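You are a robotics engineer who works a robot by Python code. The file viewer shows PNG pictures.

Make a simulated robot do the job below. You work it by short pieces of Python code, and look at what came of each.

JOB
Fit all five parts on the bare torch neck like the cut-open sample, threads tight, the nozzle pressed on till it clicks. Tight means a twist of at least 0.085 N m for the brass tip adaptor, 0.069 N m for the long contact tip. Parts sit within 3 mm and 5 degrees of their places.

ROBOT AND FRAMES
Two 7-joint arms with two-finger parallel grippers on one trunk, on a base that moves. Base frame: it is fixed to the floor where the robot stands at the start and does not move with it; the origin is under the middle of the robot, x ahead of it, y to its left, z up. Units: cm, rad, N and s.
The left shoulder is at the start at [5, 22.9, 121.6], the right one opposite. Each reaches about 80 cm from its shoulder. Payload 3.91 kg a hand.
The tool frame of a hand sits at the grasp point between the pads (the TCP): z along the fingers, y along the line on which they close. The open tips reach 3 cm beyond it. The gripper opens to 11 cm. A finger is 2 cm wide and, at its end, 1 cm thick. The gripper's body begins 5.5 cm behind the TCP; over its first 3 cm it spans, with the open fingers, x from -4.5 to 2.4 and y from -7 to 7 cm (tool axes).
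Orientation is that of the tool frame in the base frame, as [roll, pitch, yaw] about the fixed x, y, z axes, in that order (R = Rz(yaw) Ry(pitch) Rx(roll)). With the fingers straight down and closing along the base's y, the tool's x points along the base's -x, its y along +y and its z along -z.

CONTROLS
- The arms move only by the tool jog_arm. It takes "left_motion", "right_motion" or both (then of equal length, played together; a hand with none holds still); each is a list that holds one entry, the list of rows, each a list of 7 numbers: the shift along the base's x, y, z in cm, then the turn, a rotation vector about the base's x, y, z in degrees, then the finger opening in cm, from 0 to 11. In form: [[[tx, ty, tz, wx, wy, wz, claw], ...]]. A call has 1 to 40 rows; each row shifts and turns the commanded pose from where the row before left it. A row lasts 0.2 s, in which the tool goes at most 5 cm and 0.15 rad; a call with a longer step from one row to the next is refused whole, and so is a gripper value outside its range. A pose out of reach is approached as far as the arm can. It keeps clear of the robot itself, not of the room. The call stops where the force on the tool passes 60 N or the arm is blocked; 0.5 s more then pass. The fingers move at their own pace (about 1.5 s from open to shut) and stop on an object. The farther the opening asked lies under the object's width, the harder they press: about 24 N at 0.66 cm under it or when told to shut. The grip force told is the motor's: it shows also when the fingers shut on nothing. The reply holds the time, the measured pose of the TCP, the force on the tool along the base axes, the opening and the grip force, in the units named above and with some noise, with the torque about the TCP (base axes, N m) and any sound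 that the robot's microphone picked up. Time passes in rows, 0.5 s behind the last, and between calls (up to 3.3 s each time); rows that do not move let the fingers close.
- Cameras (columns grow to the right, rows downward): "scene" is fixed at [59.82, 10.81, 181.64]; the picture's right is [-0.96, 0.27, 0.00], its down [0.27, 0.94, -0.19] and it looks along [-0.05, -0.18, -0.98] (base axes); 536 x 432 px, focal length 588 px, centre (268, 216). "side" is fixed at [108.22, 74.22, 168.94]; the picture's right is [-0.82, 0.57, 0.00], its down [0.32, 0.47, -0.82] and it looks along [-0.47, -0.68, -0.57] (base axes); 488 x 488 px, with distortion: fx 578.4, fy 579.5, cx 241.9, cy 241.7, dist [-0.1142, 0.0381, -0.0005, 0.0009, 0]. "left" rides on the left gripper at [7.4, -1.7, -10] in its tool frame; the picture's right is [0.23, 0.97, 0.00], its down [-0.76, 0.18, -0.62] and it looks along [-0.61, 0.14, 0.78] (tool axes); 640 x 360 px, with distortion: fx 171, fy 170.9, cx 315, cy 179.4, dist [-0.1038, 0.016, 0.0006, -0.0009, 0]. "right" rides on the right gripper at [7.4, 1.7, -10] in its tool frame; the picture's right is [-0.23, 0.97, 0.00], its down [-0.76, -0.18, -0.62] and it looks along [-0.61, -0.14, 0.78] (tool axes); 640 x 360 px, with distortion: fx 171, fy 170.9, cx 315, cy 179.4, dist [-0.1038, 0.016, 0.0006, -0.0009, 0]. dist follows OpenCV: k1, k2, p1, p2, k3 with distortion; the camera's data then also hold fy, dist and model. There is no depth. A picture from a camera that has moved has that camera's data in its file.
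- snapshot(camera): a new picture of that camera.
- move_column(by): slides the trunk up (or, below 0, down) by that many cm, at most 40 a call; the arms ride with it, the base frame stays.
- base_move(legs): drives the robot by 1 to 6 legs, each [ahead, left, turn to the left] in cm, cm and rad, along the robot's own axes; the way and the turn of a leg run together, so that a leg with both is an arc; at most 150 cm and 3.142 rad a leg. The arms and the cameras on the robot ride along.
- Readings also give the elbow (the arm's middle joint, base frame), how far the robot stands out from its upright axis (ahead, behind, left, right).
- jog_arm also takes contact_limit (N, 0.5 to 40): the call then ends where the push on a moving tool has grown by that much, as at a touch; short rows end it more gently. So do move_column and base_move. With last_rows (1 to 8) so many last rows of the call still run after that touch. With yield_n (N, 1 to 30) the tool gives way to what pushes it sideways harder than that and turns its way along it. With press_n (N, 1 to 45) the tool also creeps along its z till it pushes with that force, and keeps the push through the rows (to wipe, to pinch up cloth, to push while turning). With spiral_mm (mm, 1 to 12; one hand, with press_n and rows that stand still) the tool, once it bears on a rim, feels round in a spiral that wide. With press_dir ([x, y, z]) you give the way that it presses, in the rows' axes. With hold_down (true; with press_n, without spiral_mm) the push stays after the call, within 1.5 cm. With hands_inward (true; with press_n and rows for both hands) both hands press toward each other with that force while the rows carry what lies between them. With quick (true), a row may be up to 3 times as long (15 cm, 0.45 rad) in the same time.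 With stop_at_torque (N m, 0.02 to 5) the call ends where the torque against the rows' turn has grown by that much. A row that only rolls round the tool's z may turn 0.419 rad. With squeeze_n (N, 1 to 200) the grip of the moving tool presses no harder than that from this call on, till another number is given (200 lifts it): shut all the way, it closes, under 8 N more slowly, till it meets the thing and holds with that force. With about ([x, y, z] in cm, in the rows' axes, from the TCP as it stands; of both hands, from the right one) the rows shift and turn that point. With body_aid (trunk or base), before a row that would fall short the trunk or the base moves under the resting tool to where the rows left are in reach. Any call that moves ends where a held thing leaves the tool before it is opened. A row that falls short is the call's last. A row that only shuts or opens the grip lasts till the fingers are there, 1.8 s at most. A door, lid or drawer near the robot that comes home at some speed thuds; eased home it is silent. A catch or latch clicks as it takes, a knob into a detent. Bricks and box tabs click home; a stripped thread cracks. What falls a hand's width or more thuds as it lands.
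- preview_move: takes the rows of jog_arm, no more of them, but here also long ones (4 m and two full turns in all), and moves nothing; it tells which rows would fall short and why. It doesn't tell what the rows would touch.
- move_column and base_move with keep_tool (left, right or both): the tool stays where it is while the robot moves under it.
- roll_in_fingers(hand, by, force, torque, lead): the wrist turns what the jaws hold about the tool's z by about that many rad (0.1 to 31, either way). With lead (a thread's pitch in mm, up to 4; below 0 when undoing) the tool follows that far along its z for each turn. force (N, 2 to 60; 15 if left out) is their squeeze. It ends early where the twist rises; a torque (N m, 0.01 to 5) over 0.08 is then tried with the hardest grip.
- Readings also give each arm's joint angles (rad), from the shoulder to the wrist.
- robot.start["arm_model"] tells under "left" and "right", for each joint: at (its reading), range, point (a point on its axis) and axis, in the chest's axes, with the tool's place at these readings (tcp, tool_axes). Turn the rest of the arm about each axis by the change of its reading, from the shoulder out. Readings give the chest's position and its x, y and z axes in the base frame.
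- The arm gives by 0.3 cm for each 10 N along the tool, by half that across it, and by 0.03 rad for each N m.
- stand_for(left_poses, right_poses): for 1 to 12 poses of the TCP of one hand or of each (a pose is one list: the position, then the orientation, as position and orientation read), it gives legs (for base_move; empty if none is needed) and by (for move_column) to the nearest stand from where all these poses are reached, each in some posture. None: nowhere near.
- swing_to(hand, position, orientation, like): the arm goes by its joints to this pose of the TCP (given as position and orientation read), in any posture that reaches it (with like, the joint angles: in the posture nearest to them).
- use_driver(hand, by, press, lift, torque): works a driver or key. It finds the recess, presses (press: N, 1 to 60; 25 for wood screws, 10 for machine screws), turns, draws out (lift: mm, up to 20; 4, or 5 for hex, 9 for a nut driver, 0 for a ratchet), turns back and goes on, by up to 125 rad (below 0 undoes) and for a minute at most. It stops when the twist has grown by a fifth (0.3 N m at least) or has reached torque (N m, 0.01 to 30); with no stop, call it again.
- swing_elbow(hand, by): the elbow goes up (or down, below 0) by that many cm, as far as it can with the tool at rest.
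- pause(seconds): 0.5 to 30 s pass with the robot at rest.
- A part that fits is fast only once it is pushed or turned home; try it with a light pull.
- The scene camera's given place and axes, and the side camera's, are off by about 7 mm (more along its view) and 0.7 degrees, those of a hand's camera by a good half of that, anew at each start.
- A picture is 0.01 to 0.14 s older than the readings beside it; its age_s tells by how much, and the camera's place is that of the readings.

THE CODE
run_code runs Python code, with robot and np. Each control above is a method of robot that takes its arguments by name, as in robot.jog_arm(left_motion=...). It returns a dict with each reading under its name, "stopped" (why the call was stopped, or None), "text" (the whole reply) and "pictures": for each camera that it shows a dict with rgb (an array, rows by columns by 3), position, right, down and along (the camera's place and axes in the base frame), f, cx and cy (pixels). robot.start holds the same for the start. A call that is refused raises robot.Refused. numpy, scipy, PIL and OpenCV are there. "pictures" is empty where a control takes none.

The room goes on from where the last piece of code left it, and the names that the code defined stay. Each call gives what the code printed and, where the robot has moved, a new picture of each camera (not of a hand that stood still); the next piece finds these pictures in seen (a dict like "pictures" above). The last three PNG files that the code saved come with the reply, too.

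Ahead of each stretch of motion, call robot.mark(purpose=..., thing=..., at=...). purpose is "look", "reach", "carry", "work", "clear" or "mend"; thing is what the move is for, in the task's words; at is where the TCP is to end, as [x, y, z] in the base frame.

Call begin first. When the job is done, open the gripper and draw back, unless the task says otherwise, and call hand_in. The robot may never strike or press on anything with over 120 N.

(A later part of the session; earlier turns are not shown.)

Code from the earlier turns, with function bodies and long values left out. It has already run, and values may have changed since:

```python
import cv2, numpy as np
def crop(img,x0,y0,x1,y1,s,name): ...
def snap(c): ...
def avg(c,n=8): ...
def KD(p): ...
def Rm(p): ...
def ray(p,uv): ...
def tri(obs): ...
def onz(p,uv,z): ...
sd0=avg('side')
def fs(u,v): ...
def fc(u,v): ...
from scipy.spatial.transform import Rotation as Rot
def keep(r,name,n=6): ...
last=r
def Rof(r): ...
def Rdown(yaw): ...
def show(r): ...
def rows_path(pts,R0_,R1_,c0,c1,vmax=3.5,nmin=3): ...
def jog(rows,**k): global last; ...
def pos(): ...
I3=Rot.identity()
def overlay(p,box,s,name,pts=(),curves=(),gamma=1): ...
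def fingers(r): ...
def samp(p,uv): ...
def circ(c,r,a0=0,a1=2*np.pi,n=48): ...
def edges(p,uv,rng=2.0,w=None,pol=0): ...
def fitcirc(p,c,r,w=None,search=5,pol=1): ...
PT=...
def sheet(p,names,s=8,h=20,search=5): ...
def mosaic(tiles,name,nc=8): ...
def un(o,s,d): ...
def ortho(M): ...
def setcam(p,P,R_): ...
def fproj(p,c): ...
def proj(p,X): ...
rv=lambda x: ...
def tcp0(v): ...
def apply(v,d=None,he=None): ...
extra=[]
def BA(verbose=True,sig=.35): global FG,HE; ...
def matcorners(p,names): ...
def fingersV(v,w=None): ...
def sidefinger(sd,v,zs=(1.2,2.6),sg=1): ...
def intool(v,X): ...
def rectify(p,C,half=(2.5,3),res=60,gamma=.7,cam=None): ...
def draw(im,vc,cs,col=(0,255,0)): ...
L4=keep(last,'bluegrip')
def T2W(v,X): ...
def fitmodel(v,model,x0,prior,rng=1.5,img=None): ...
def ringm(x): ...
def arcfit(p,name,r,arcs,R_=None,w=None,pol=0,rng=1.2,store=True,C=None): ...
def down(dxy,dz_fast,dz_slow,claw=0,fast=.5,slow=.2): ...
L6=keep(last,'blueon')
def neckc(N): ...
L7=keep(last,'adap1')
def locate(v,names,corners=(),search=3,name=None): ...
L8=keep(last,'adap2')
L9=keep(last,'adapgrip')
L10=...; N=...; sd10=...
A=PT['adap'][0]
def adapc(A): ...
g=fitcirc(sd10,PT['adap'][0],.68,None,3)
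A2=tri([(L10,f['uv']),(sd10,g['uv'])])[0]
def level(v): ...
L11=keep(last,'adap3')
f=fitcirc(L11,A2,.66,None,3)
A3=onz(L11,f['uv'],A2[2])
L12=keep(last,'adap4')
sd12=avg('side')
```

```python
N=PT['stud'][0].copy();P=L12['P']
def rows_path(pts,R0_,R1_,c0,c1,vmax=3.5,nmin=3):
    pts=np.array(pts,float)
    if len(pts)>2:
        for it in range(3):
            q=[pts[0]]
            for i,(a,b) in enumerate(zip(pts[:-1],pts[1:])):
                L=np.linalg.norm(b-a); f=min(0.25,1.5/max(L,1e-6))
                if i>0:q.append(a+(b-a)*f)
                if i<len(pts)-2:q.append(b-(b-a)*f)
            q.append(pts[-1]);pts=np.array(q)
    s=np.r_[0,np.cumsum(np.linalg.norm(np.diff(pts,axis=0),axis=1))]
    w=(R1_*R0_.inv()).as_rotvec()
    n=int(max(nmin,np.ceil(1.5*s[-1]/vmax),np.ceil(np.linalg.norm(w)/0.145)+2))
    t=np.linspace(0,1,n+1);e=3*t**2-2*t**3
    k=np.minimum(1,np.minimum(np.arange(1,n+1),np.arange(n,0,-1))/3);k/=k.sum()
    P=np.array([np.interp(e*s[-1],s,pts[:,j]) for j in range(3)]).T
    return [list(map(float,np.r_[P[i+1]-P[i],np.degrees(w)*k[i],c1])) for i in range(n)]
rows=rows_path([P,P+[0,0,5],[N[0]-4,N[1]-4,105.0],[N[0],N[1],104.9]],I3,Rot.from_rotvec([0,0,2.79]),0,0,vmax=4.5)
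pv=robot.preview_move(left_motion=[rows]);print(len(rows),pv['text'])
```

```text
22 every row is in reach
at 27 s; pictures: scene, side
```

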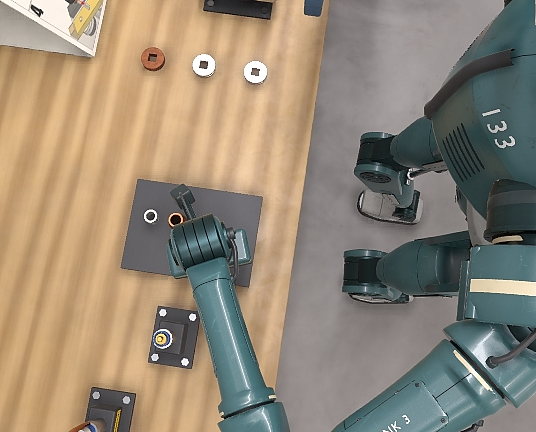

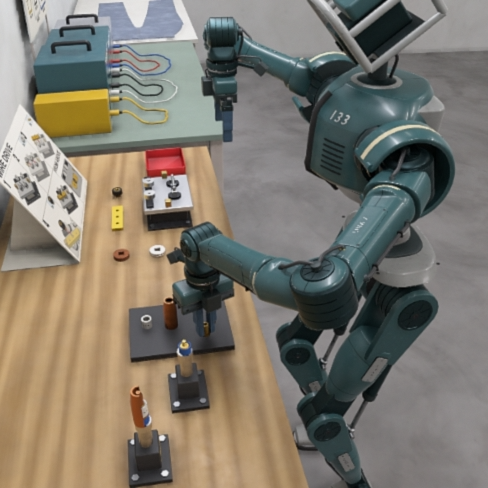

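```python
jog(rows)
L13=keep(last,'adapneck');locate(L13,['b1','b2','b3','b4','s2','s3','s1'],[],4,'b.png');sd13=avg('side')
def neckc(N): return [circ([N[0],N[1],z+PT['collar'][0][2]],r_) for z,r_ in[(2.37,.3),(1.4,.78),(0,1.35)]]
overlay(L13,(270,100,370,190),12,'a.png',curves=[proj(L13,c) for c in neckc(N)],gamma=.7)
overlay(sd13,(155,305,215,385),12,'c.png',curves=[proj(sd0,c) for c in neckc(N)],gamma=.7);
```

```text
t: 31.8
left_position: [75.41, 8.87, 104.93]
left_orientation: [-3.141, 0.001, 1.146]
left_contact_force: [0.4, -0.6, -0.7]
left_ft_torque: [-0.01, 0.0, -0.02]
left_gripper_width: 1.31
left_gripper_force: 23.7
left_joint angles: [1.538, 1.068, -1.452, 1.744, -1.571, 1.663, 2.243]
left joints allow a turn about the tool's z of: [5.236, -0.698]
chest position: [20.11, -1.29, 121.47]
P [ 75.421   8.869 104.899] d [-0.008 -0.037 -0.019] {'b1': 1.2, 'b2': 0.3, 'b3': 0.2, 'b4': 0.3, 's2': 0.5, 's3': 3.8, 's1': 0.3}
at 32 s; pictures: scene, left, side, b.png, a.png, c.png
```

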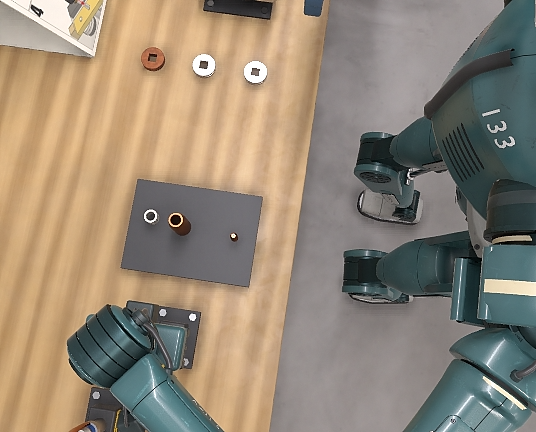

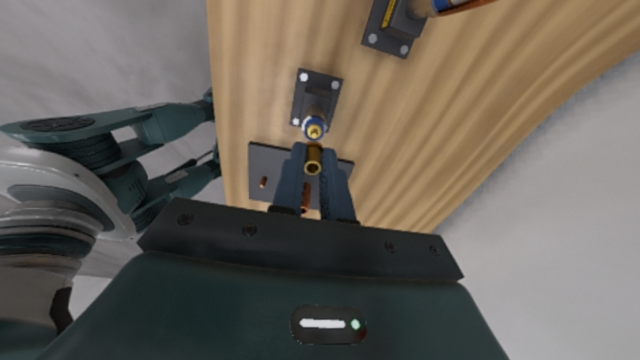

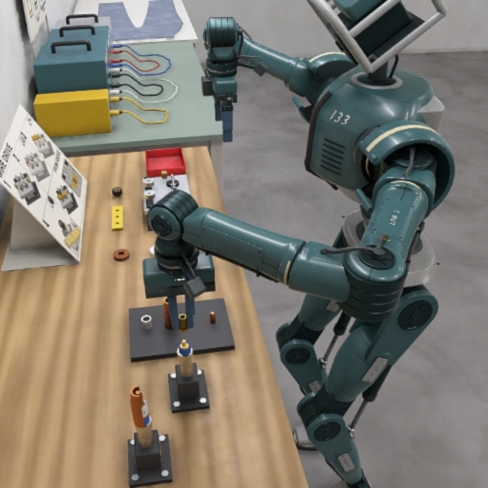

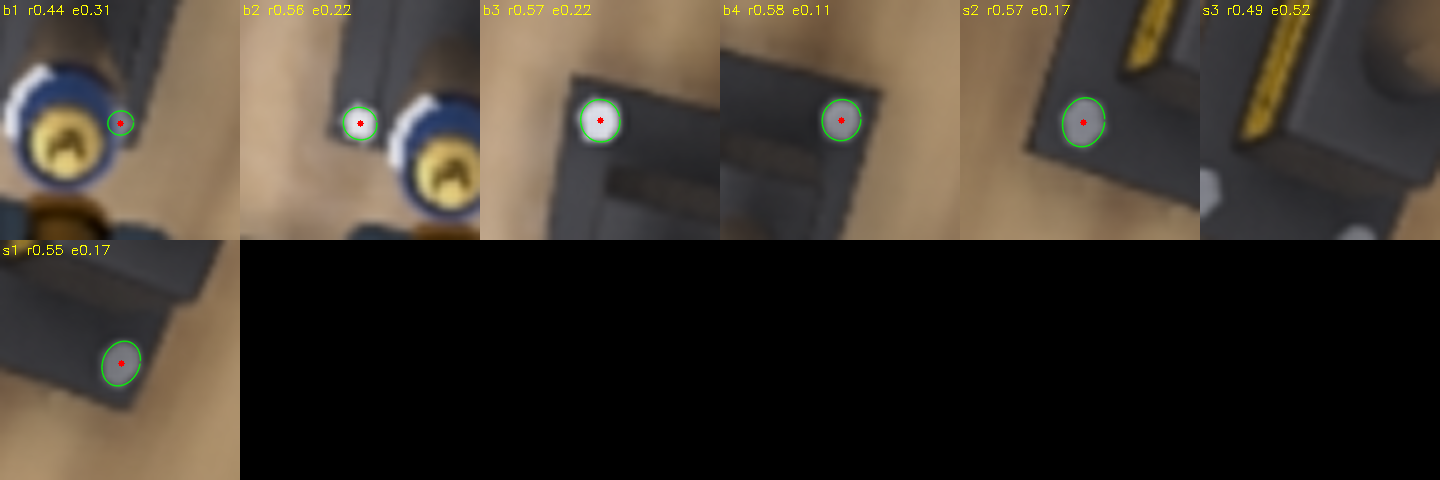

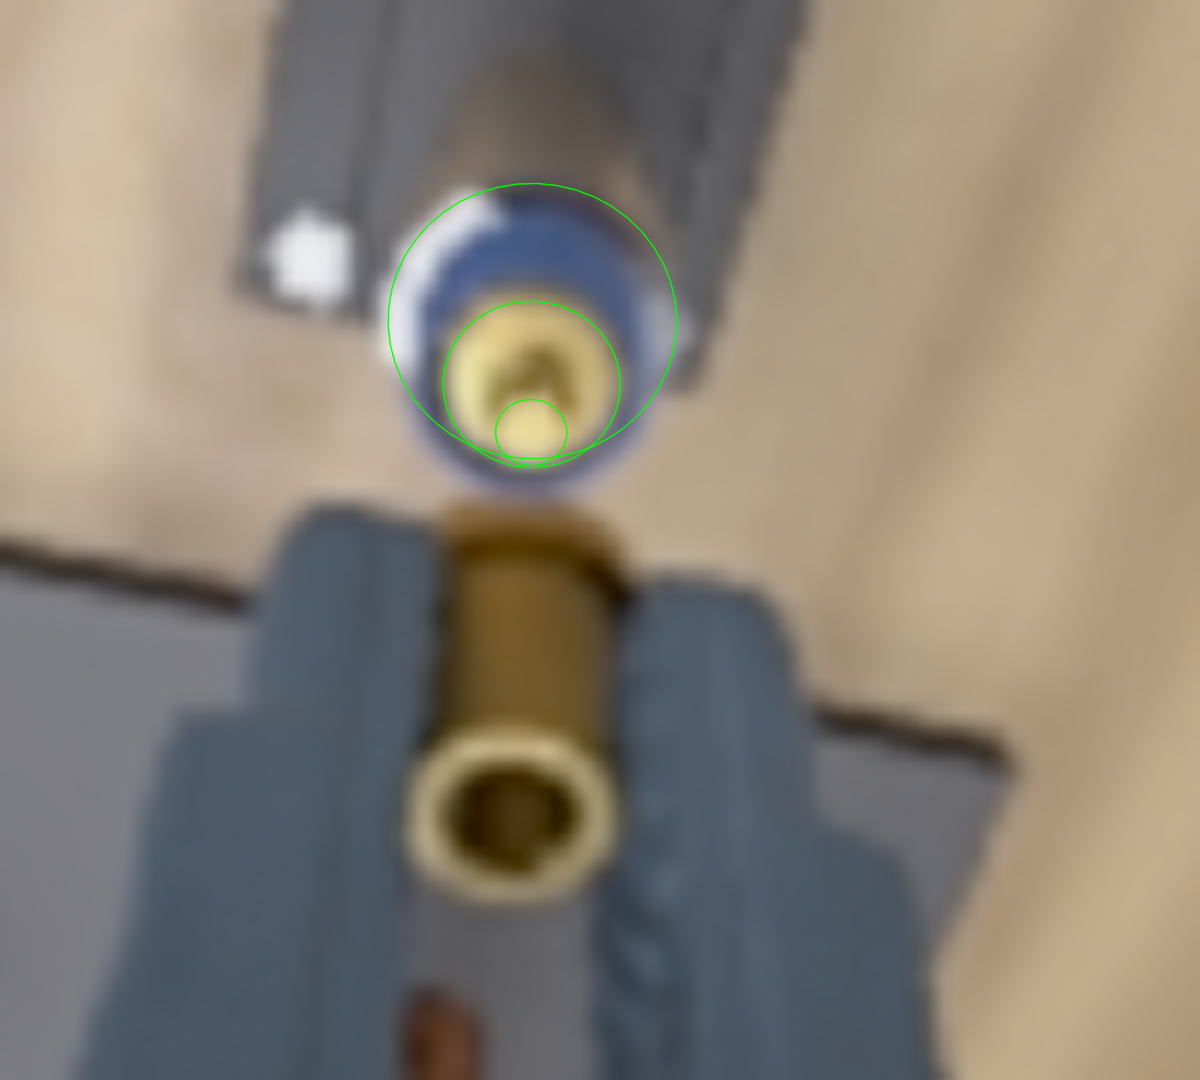

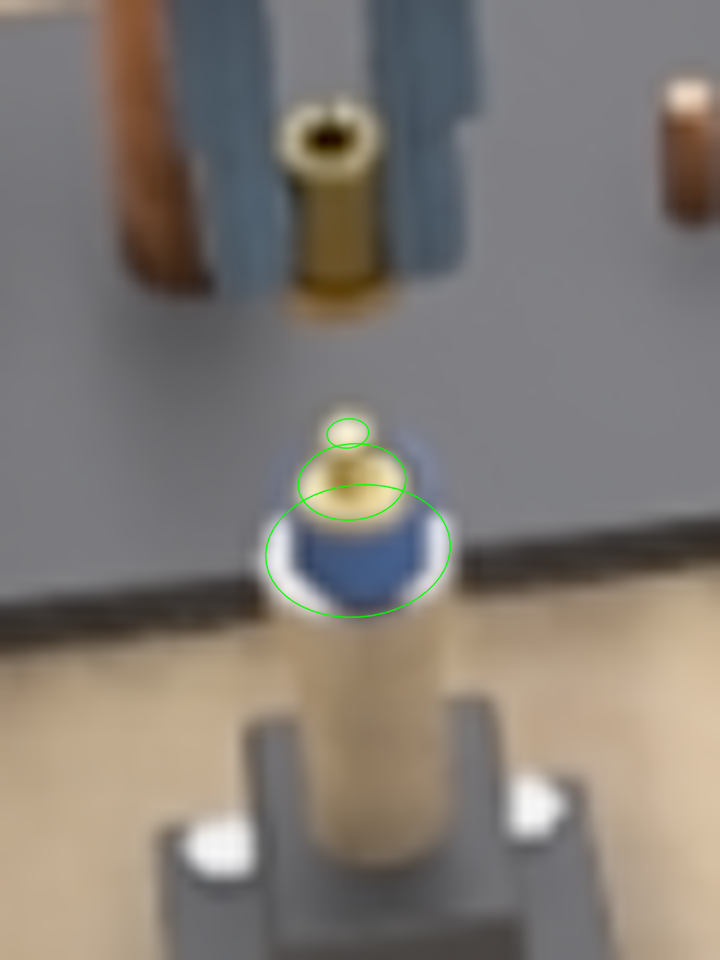

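```python
matcorners(L13,['m3','m4']);arcfit(L13,'core',.78,[(-180,175)],w=[.6,.6,-.5],pol=1)
f=fitcirc(L13,T2W(L13,[0,0,1.14]),.67,None,2);huv=f['uv'].copy();print(f['rms'],f['r'])
def ontool(v,uv,z):
    o,d=ray(v,uv);o=intool(v,o);d=v['R'].T@d;return o+d*(z-o[2])/d[2]
print(ontool(L13,huv,1.14))
extra.append(lambda X,fg,uv=huv.copy():np.array([ontool(L13,uv,1.14)[1]/.012]))
BA(False,sig=.2)
zt=L11['P'][2]-PT['adap'][0][2]
print('P',L13['P'],'top',ontool(L13,huv,zt),'stud',intool(L13,PT['stud'][0]),Rot.from_matrix(L13['R']).as_euler('xyz'))
sd13.update({k:sd0[k] for k in('position','right','down','along')});g=fitcirc(sd13,T2W(L13,[0,0,1.14]),.67,None,2)
X,e=tri([(L13,huv),(sd13,g['uv'])]);print(intool(L13,X),e,intool(L13,onz(sd13,g['uv'],L13['P'][2]-zt)))
overlay(L13,(290,110,345,185),14,'a.png',curves=[proj(L13,T2W(L13,circ([0,0,zt+dz],r_))) for dz,r_ in[(0,.68),(2.2,1.02),(2.65,1.02)]]+[proj(L13,c) for c in neckc(PT['stud'][0])],gamma=.7);
```

```text
core adapneck off [-0.067 -0.347] dr -0.17 rms 0.22 44
0.22073569652984268 0.6505369517118755
[-0.042  0.022  1.14 ]
HE [-0.065  0.268  0.533] [ 0.322  0.035 -0.187] sd [0.028 0.02  0.059] [0.058 0.07  0.077] FG [0.951 3.004 0.029] cost 55.92886707787206 417
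white [ 74.159 -10.44   88.226] [0.033 0.032 0.068]
noz [69.883 -7.666 93.129] [0.027 0.025 0.062]
blue [63.205 -8.273 87.604] [0.031 0.028 0.07 ]
tip [62.239 -3.626 88.843] [0.025 0.023 0.062]
adap [65.807 -0.533 88.814] [0.023 0.022 0.063]
stud [75.558  8.942 98.233] [0.031 0.03  0.087]
m1 [ 75.027 -17.665  86.163] [0.043 0.044 0.067]
collar [75.56   8.94  95.862] [0.031 0.03  0.073]
core [75.559  8.947 97.244] [0.031 0.031 0.074]
P [ 75.443   8.868 104.934] top [-0.048  0.011  1.166] stud [0.112 0.076 6.701] [-3.141 -0.     1.147]
[-0.009 -0.015  1.13 ] [np.float64(0.023128074475921193), np.float64(0.023128074475936854)] [-0.032 -0.036  1.166]
at 32 s; pictures: a.png
```

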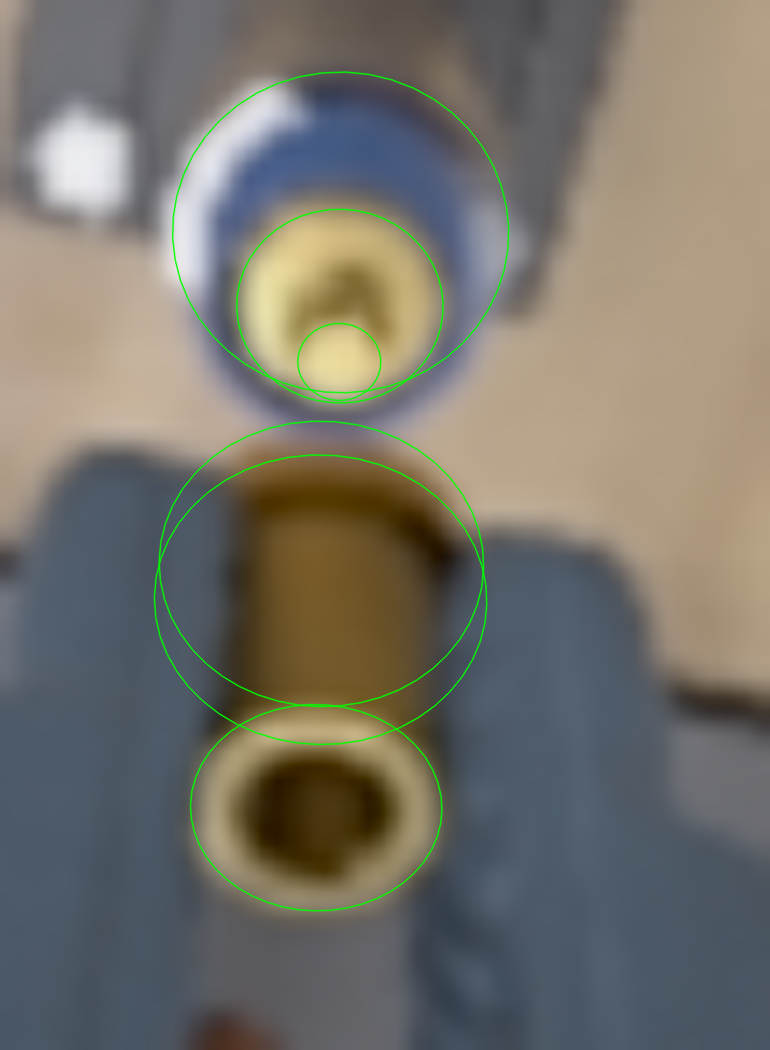

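```python
d=L13['R']@np.array([.145,.076,0])
jog(down(d,2.5,1.2,slow=.12),contact_limit=3)
L14=keep(last,'adapon');locate(L14,['b2','b3','b4','s2','s1'],['m3','m4'],3,'b.png');sd14=avg('side')
def held(v,z,r=.67,w=None):
    f=fitcirc(v,T2W(v,[0,0,z]),r,w,3);print('held',ontool(v,f['uv'],z),f['uv'],round(f['rms'],2));return f
f=held(L14,1.166);print('stud',intool(L14,PT['stud'][0]),huv)
mosaic([overlay(L14,(285,115,345,195),11,None,curves=[f['curve']],gamma=.7),overlay(sd14,(155,305,215,385),11,None,gamma=.7)],'a.png',2)
```

```text
t: 35.0
left_position: [75.59, 9.05, 101.33]
left_orientation: [3.139, 0.0, 1.148]
left_contact_force: [0.5, 0.3, 1.9]
left_ft_torque: [0.04, 0.03, 0.0]
left_gripper_width: 1.3
left_gripper_force: 23.7
left_joint angles: [1.492, 1.072, -1.508, 1.74, -1.607, 1.571, 2.238]
left joints allow a turn about the tool's z of: [5.236, -0.698]
chest position: [20.08, -1.29, 121.51]
P [ 75.571   8.966 101.351] d [-0.049 -0.051  0.012] {'b2': 0.6, 'b3': 0.1, 'b4': 0.1, 's2': 0.2, 's1': 0.0, 'm3': 0.2, 'm4': 0.1}
held [-0.059  0.013  1.166] [312.099 168.083] 0.21
stud [-0.028 -0.004  3.117] [312.1   167.962]
at 35 s; pictures: scene, left, side, b.png, a.png
```

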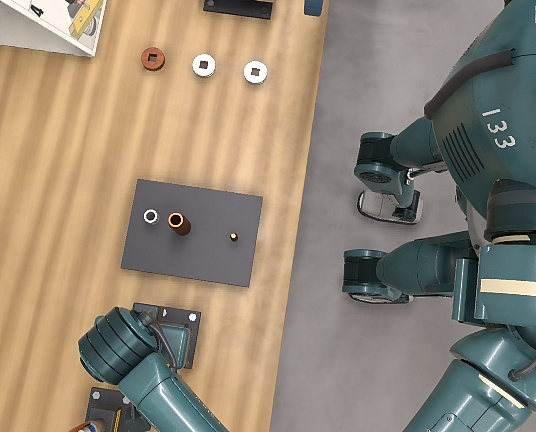

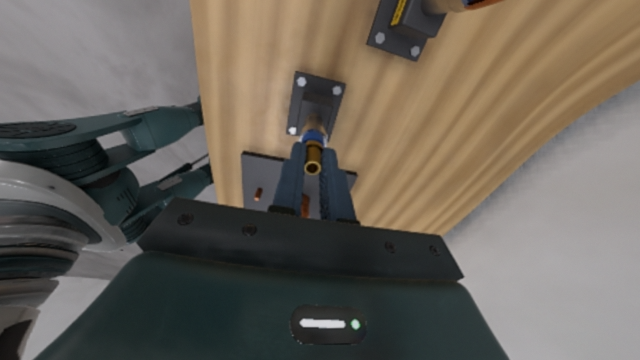

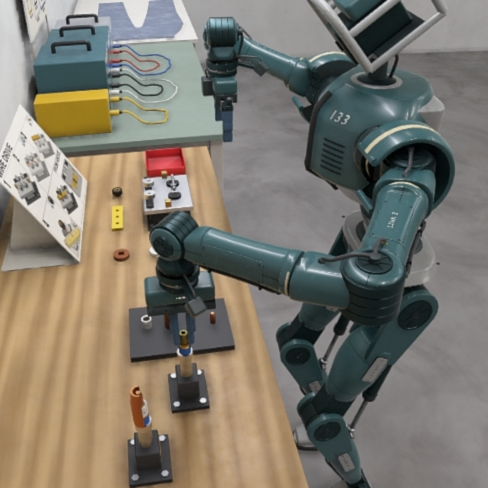

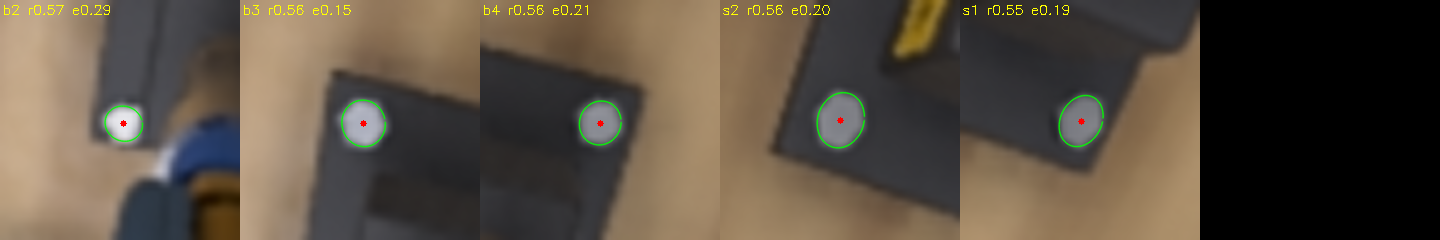

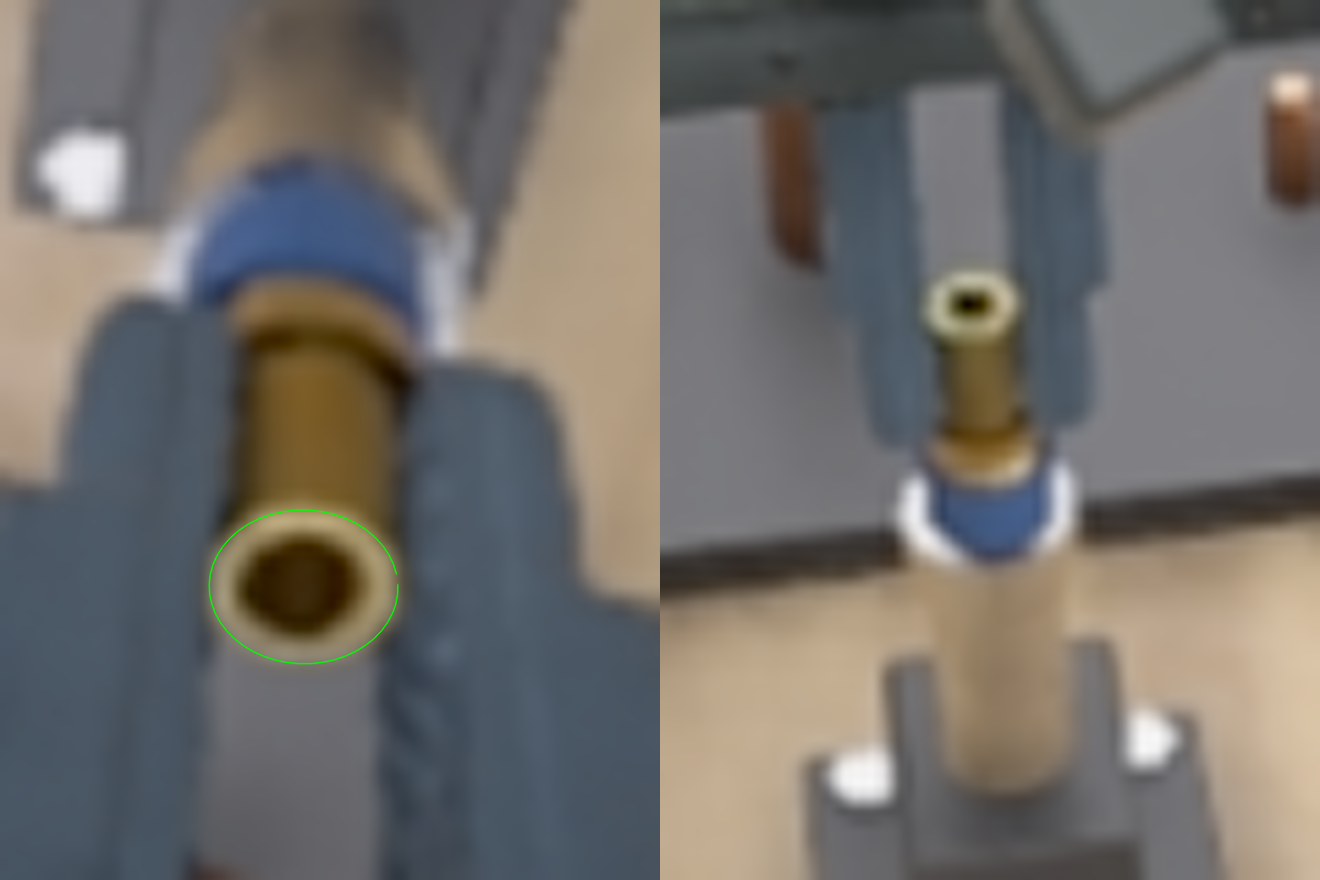

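```python
robot.mark(purpose='work',thing='brass tip adaptor',at=[75.57,8.96,101.05])
ang=[8,14]+[19]*13+[12,6]
jog([[0,0,0,0,0,-a,0] for a in ang],press_n=4,stop_at_torque=0.08)
L15=keep(last,'adapturn');locate(L15,['b1','b2','b3','s2','s3','noz','white','tip'],['m4'],3,'b.png');sd15=avg('side')
f=held(L15,1.166);print('stud',intool(L15,PT['stud'][0]),huv)
mosaic([overlay(L15,(285,115,345,195),11,None,curves=[f['curve']],gamma=.7),overlay(sd15,(155,305,215,385),11,None,gamma=.7)],'a.png',2)
```

```text
t: 38.8
left_position: [75.66, 8.94, 101.32]
left_orientation: [-3.14, 0.003, 2.419]
left_contact_force: [-0.2, -0.2, 2.7]
left_ft_torque: [0.02, 0.03, 0.02]
left_gripper_width: 1.3
left_gripper_force: 24.3
left_joint angles: [1.422, 1.07, -1.421, 1.74, -1.635, 1.602, -2.775]
left joints allow a turn about the tool's z of: [0.175, -5.76]
chest position: [20.09, -1.29, 121.51]
P [ 75.566   8.965 101.278] d [-0.08   0.021 -0.062] {'b1': 0.1, 'b2': 0.1, 'b3': 0.1, 's2': 0.3, 's3': 0.3, 'noz': 0.1, 'white': 0.2, 'tip': 0.3, 'm4': 0.3}
held [-0.156 -0.002  1.166] [311.637 169.06 ] 0.53
stud [-0.008 -0.013  3.044] [312.1   167.962]
at 39 s; pictures: scene, left, side, b.png, a.png
```

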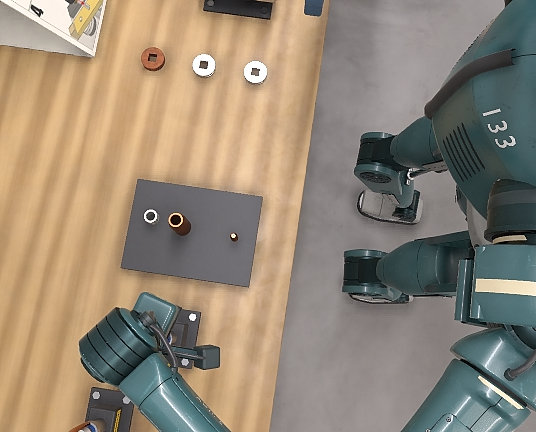

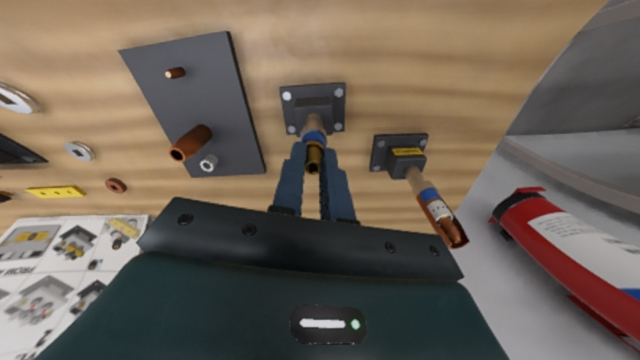

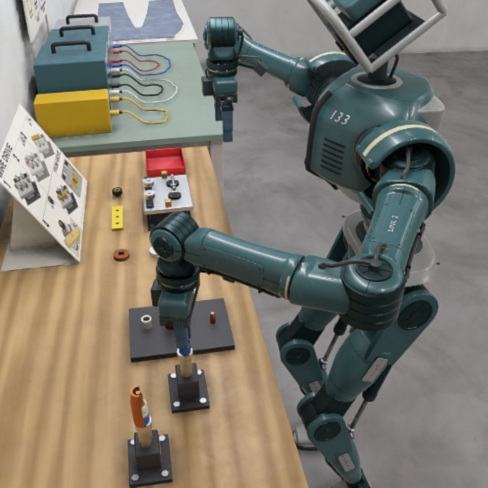

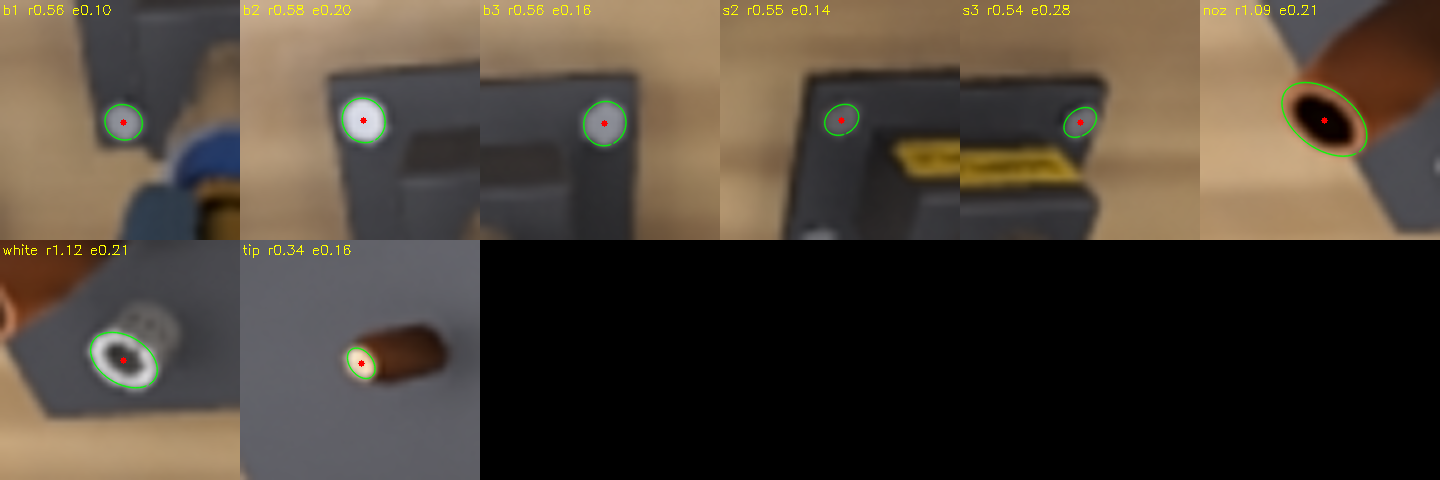

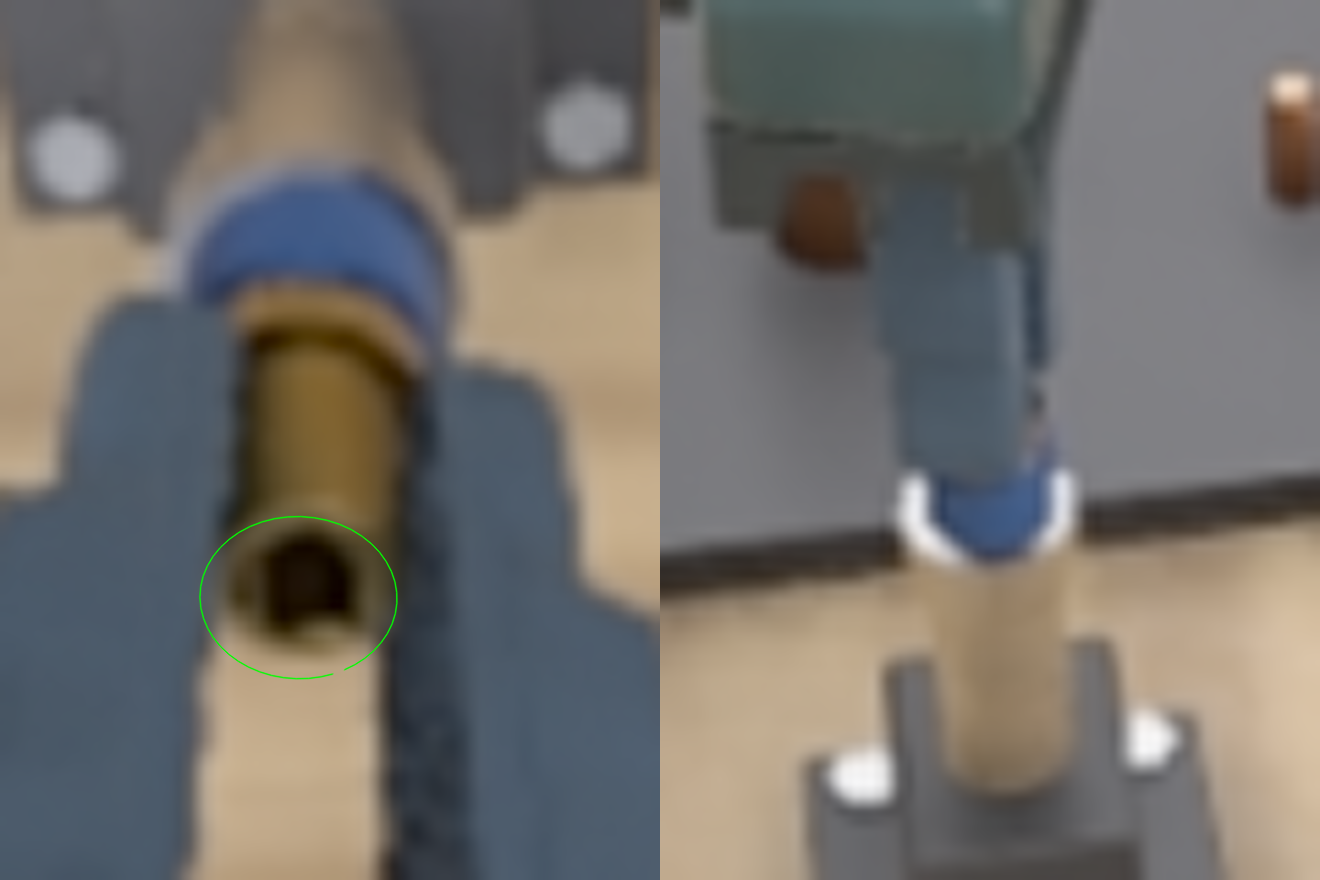

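```python
last=robot.roll_in_fingers(hand='left',by=25,force=15,torque=0.13,lead=1.0);show(last)
L16=keep(last,'adaptight');locate(L16,['b1','b2','b3','s2','s3','noz','white','tip'],['m4'],3,'b.png');sd16=avg('side')
print('stud',intool(L16,PT['stud'][0]))
mosaic([overlay(L16,(285,115,345,195),11,None,gamma=.7),overlay(sd16,(155,305,215,385),11,None,gamma=.7)],'a.png',2)
```

```text
t: 81.6
left_position: [75.51, 8.9, 100.98]
left_orientation: [3.139, -0.008, -1.001]
left_contact_force: [0.4, -0.1, -0.2]
left_mean force: [-0.03, 0.02, 0.07]
left_ft_torque: [0.02, 0.03, 0.02]
left_gripper_width: 2.25
left_gripper_force: 0.0
left_joint angles: [1.079, 1.005, -0.965, 1.747, -1.796, 1.777, 0.058]
chest position: [20.11, -1.29, 121.51]
fingers rolled: 13.84
strokes: 8
stopped: the twist at the wrist rose to the torque asked for
no m4
P [ 75.576   8.924 100.998] d [ 0.04   0.002 -0.039] {'b1': 0.3, 'b2': 0.2, 'b3': 1.3, 's2': 0.3, 's3': 0.8, 'noz': 0.2, 'white': 0.1, 'tip': 0.2}
stud [-0.051  0.001  2.764]
at 82 s; pictures: scene, left, side, b.png, a.png
```

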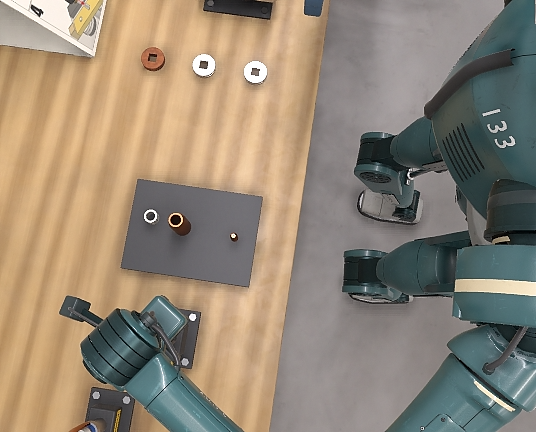

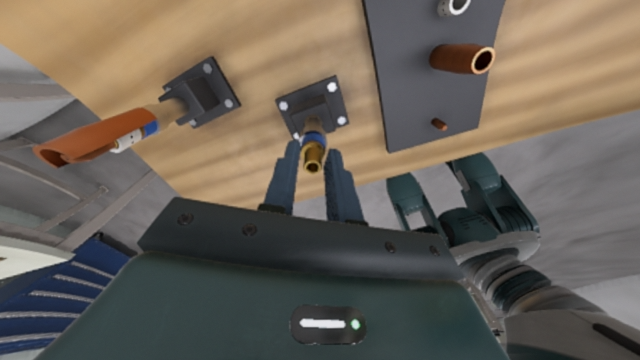

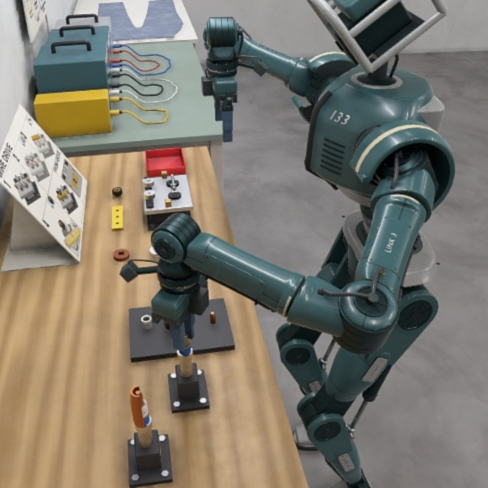

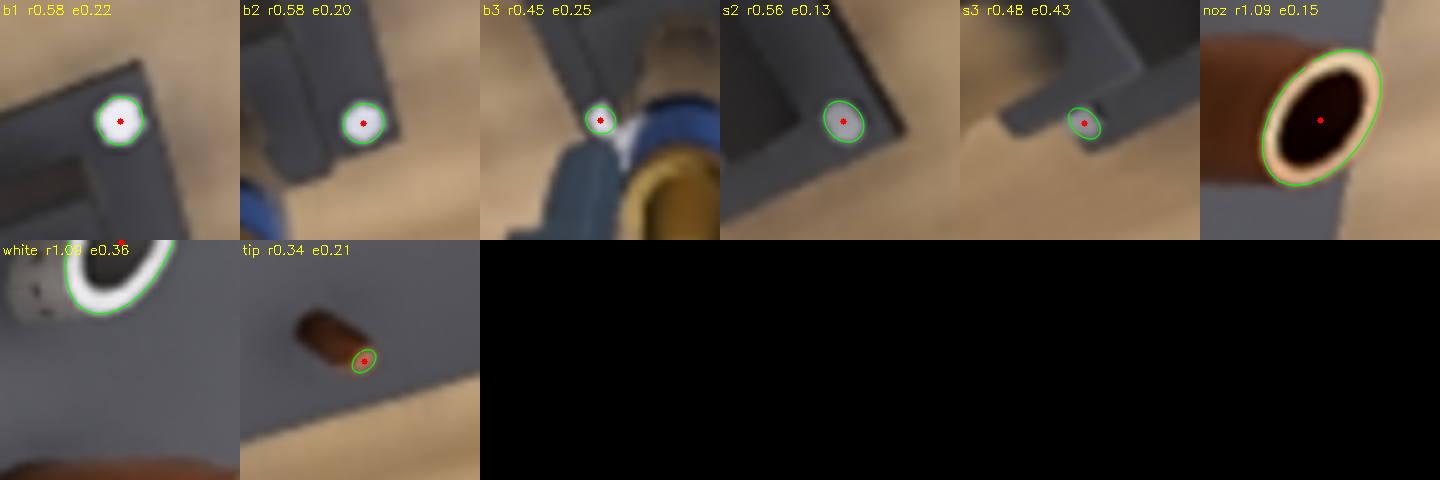

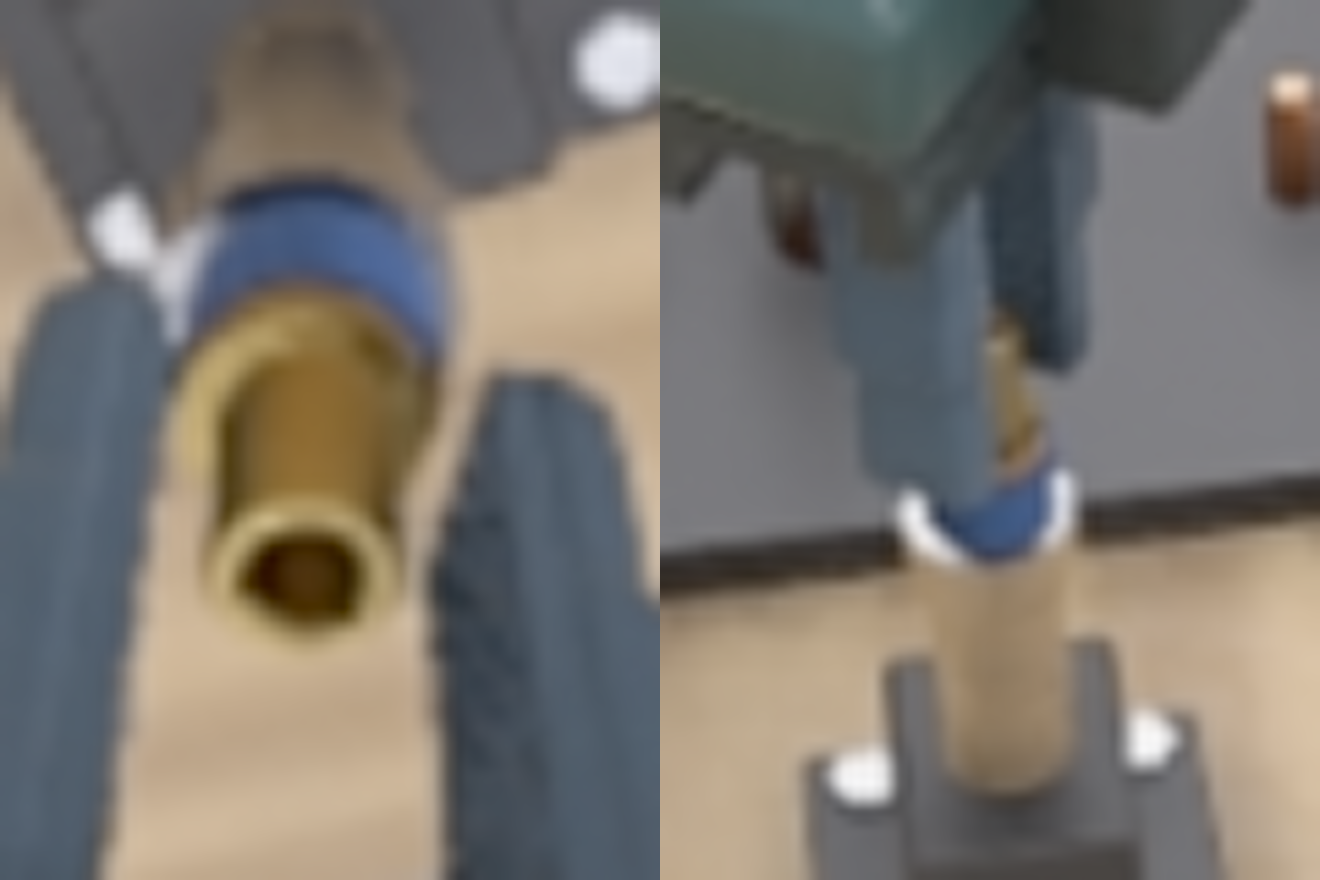

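```python
print(last['left_elbow']);L16['obs'].pop('white',None)
f=fitcirc(L16,[N[0],N[1],99.9],.67,None,3);o,dd=ray(L16,f['uv']);N=PT['stud'][0].copy()
def onaxis(p,uv):
    o,dd=ray(p,uv);t=(N[:2]-o[:2])@dd[:2]/(dd[:2]@dd[:2]);return o+t*dd
print('adaptor top',onaxis(L16,f['uv']))
P=L16['P'];W=PT['white'][0]
robot.mark(purpose='reach',thing='white gas diffuser',at=[float(W[0]),float(W[1]),89.75])
jog(rows_path([P,P+[0,0,4.6],[W[0],W[1]+5,103.5],[W[0],W[1],98.5],[W[0],W[1],89.75]],I3,Rot.from_rotvec([0,0,.58]),0,3.7,vmax=4.2))
L17=keep(last,'white1');locate(L17,['b1','b4','s1','w2','w1'],['m1','m4'],4,'b.png')
f=fitcirc(L17,W,1.08,None,4);print(intool(L17,W),intool(L17,onz(L17,f['uv'],W[2])),f['r'],f['rms'],last['left_elbow'])
overlay(L17,(270,110,370,200),8,'c.png',curves=[f['curve']],gamma=.7);
```

```text
[59.4, 33.8, 114.24]
adaptor top [75.526  8.911 99.942]
t: 84.5
left_position: [74.09, -10.42, 89.77]
left_orientation: [3.14, -0.013, -0.421]
left_contact_force: [-0.3, 0.0, -0.2]
left_ft_torque: [-0.05, -0.02, 0.03]
left_gripper_width: 3.72
left_gripper_force: 0.0
left_joint angles: [1.157, 0.466, -1.323, 1.349, -1.95, 1.529, 0.846]
left joints allow a turn about the tool's z of: [3.84, -2.269]
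chest position: [20.11, -1.28, 121.44]
s1 none
P [ 74.179 -10.393  89.807] d [0.062 0.058 0.018] {'b1': 0.2, 'b4': 0.3, 'w2': 0.6, 'w1': 0.5, 'm1': 0.2, 'm4': 0.4}
[-0.021  0.051  1.581] [0.031 0.082 1.582] 1.0661096470391398 0.31203386156305973 [63.12, 17.8, 110.48]
at 84 s; pictures: scene, left, side, b.png, c.png
```

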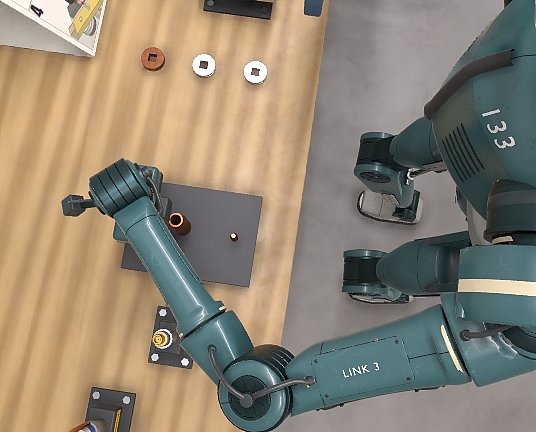

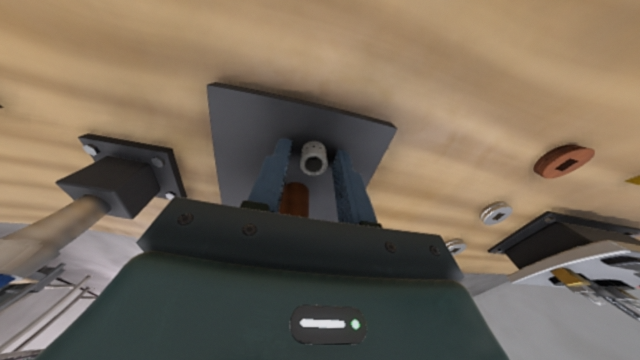

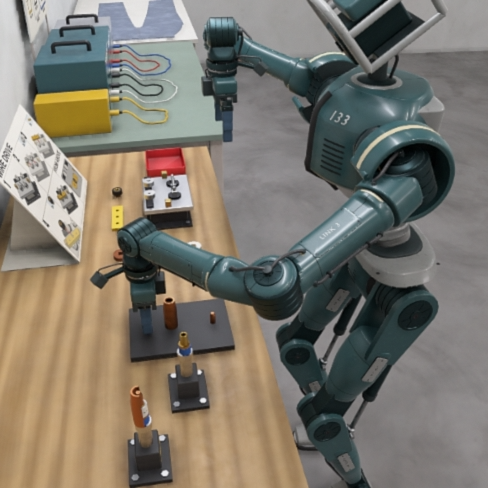

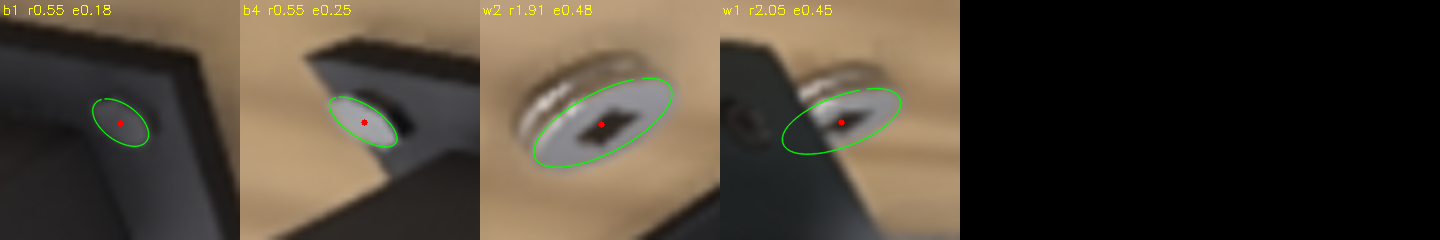

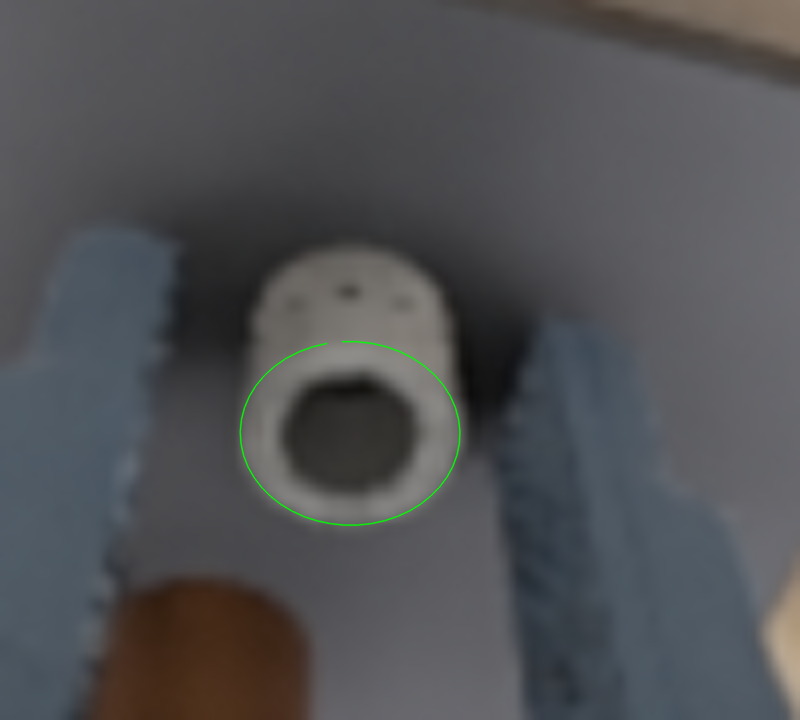

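```python
L17['obs'].pop('w1',None);L17['obs'].pop('w2',None);L17['obs']['white']=f['uv']
lv=np.degrees(level(L17).as_rotvec());d=L17['R']@[.0,.07,0];print(lv,d)
jog([[float(d[0]),float(d[1]),0,*map(float,lv),3.0],[0,0,0,0,0,0,0],[0,0,0,0,0,0,0]],squeeze_n=15)
L18=keep(last,'white2');locate(L18,['b1','b4'],['m1','m4'],4)
zt=L18['P'][2]-W[2];f=held(L18,zt,1.07)
if 1.8<last['left_gripper_width']<2.3:
    robot.mark(purpose='carry',thing='white gas diffuser',at=[float(N[0]),float(N[1]),101.3])
    P=L18['P'];jog(rows_path([P,P+[0,0,9],[N[0],N[1]-7,106.7],[N[0],N[1],106.3]],I3,Rot.from_rotvec([0,0,.8]),0,0,vmax=4))
    L19=keep(last,'whiteneck');locate(L19,['b1','b2','b3','b4','s1','s2','noz','tip'],['m3','m4'],4,'b.png');sd19=avg('side')
    f=held(L19,zt,1.07)
    g=fitcirc(L19,[N[0],N[1],99.92],.67,None,3);print('adaptor',intool(L19,onz(L19,g['uv'],99.92)),g['rms'],intool(L19,[N[0],N[1],99.92]))
    mosaic([overlay(L19,(285,110,345,190),11,None,curves=[f['curve'],g['curve']],gamma=.7),overlay(sd19,(155,295,215,375),11,None,gamma=.7)],'a.png',2)
```

```text
[0.339 0.735 0.   ] [-0.028 -0.064  0.   ]
t: 86.0
left_position: [74.1, -10.43, 89.88]
left_orientation: [3.14, 0.008, -0.419]
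left_contact_force: [1.2, 0.2, 1.1]
left_mean force: [0.22, 0.13, -0.2]
left_ft_torque: [-0.02, 0.0, 0.01]
left_gripper_width: 1.97
left_gripper_force: 13.0
left_joint angles: [1.161, 0.454, -1.323, 1.325, -1.934, 1.541, 0.834]
left joints allow a turn about the tool's z of: [3.84, -2.269]
chest position: [20.11, -1.29, 121.44]
P [ 74.215 -10.475  89.836] d [ 0.087 -0.075  0.032] {'b1': 0.1, 'b4': 0.4, 'm1': 0.1, 'm4': 0.3}
held [-0.056  0.267  1.61 ] [315.344 165.371] 0.45
t: 88.9
left_position: [75.52, 9.01, 106.31]
left_orientation: [-3.141, 0.006, 0.379]
left_contact_force: [-0.1, 0.1, -0.1]
left_ft_torque: [0.0, 0.01, 0.0]
left_gripper_width: 1.97
left_gripper_force: 13.5
left_joint angles: [1.319, 1.031, -1.124, 1.733, -1.658, 1.819, 1.466]
left joints allow a turn about the tool's z of: [4.363, -1.571]
chest position: [20.1, -1.29, 121.51]
s1 none
no m3
P [ 75.555   8.966 106.255] d [ 0.051  0.023 -0.016] {'b1': 0.5, 'b2': 5.4, 'b3': 0.2, 'b4': 0.1, 's2': 0.2, 'noz': 0.3, 'tip': 2.9, 'm4': 0.2}
held [-0.061  0.063  1.61 ] [312.781 164.94 ] 0.46
adaptor [0.047 0.068 6.335] 0.32712728174828043 [0.019 0.028 6.335]
at 89 s; pictures: scene, left, side, b.png, a.png
```

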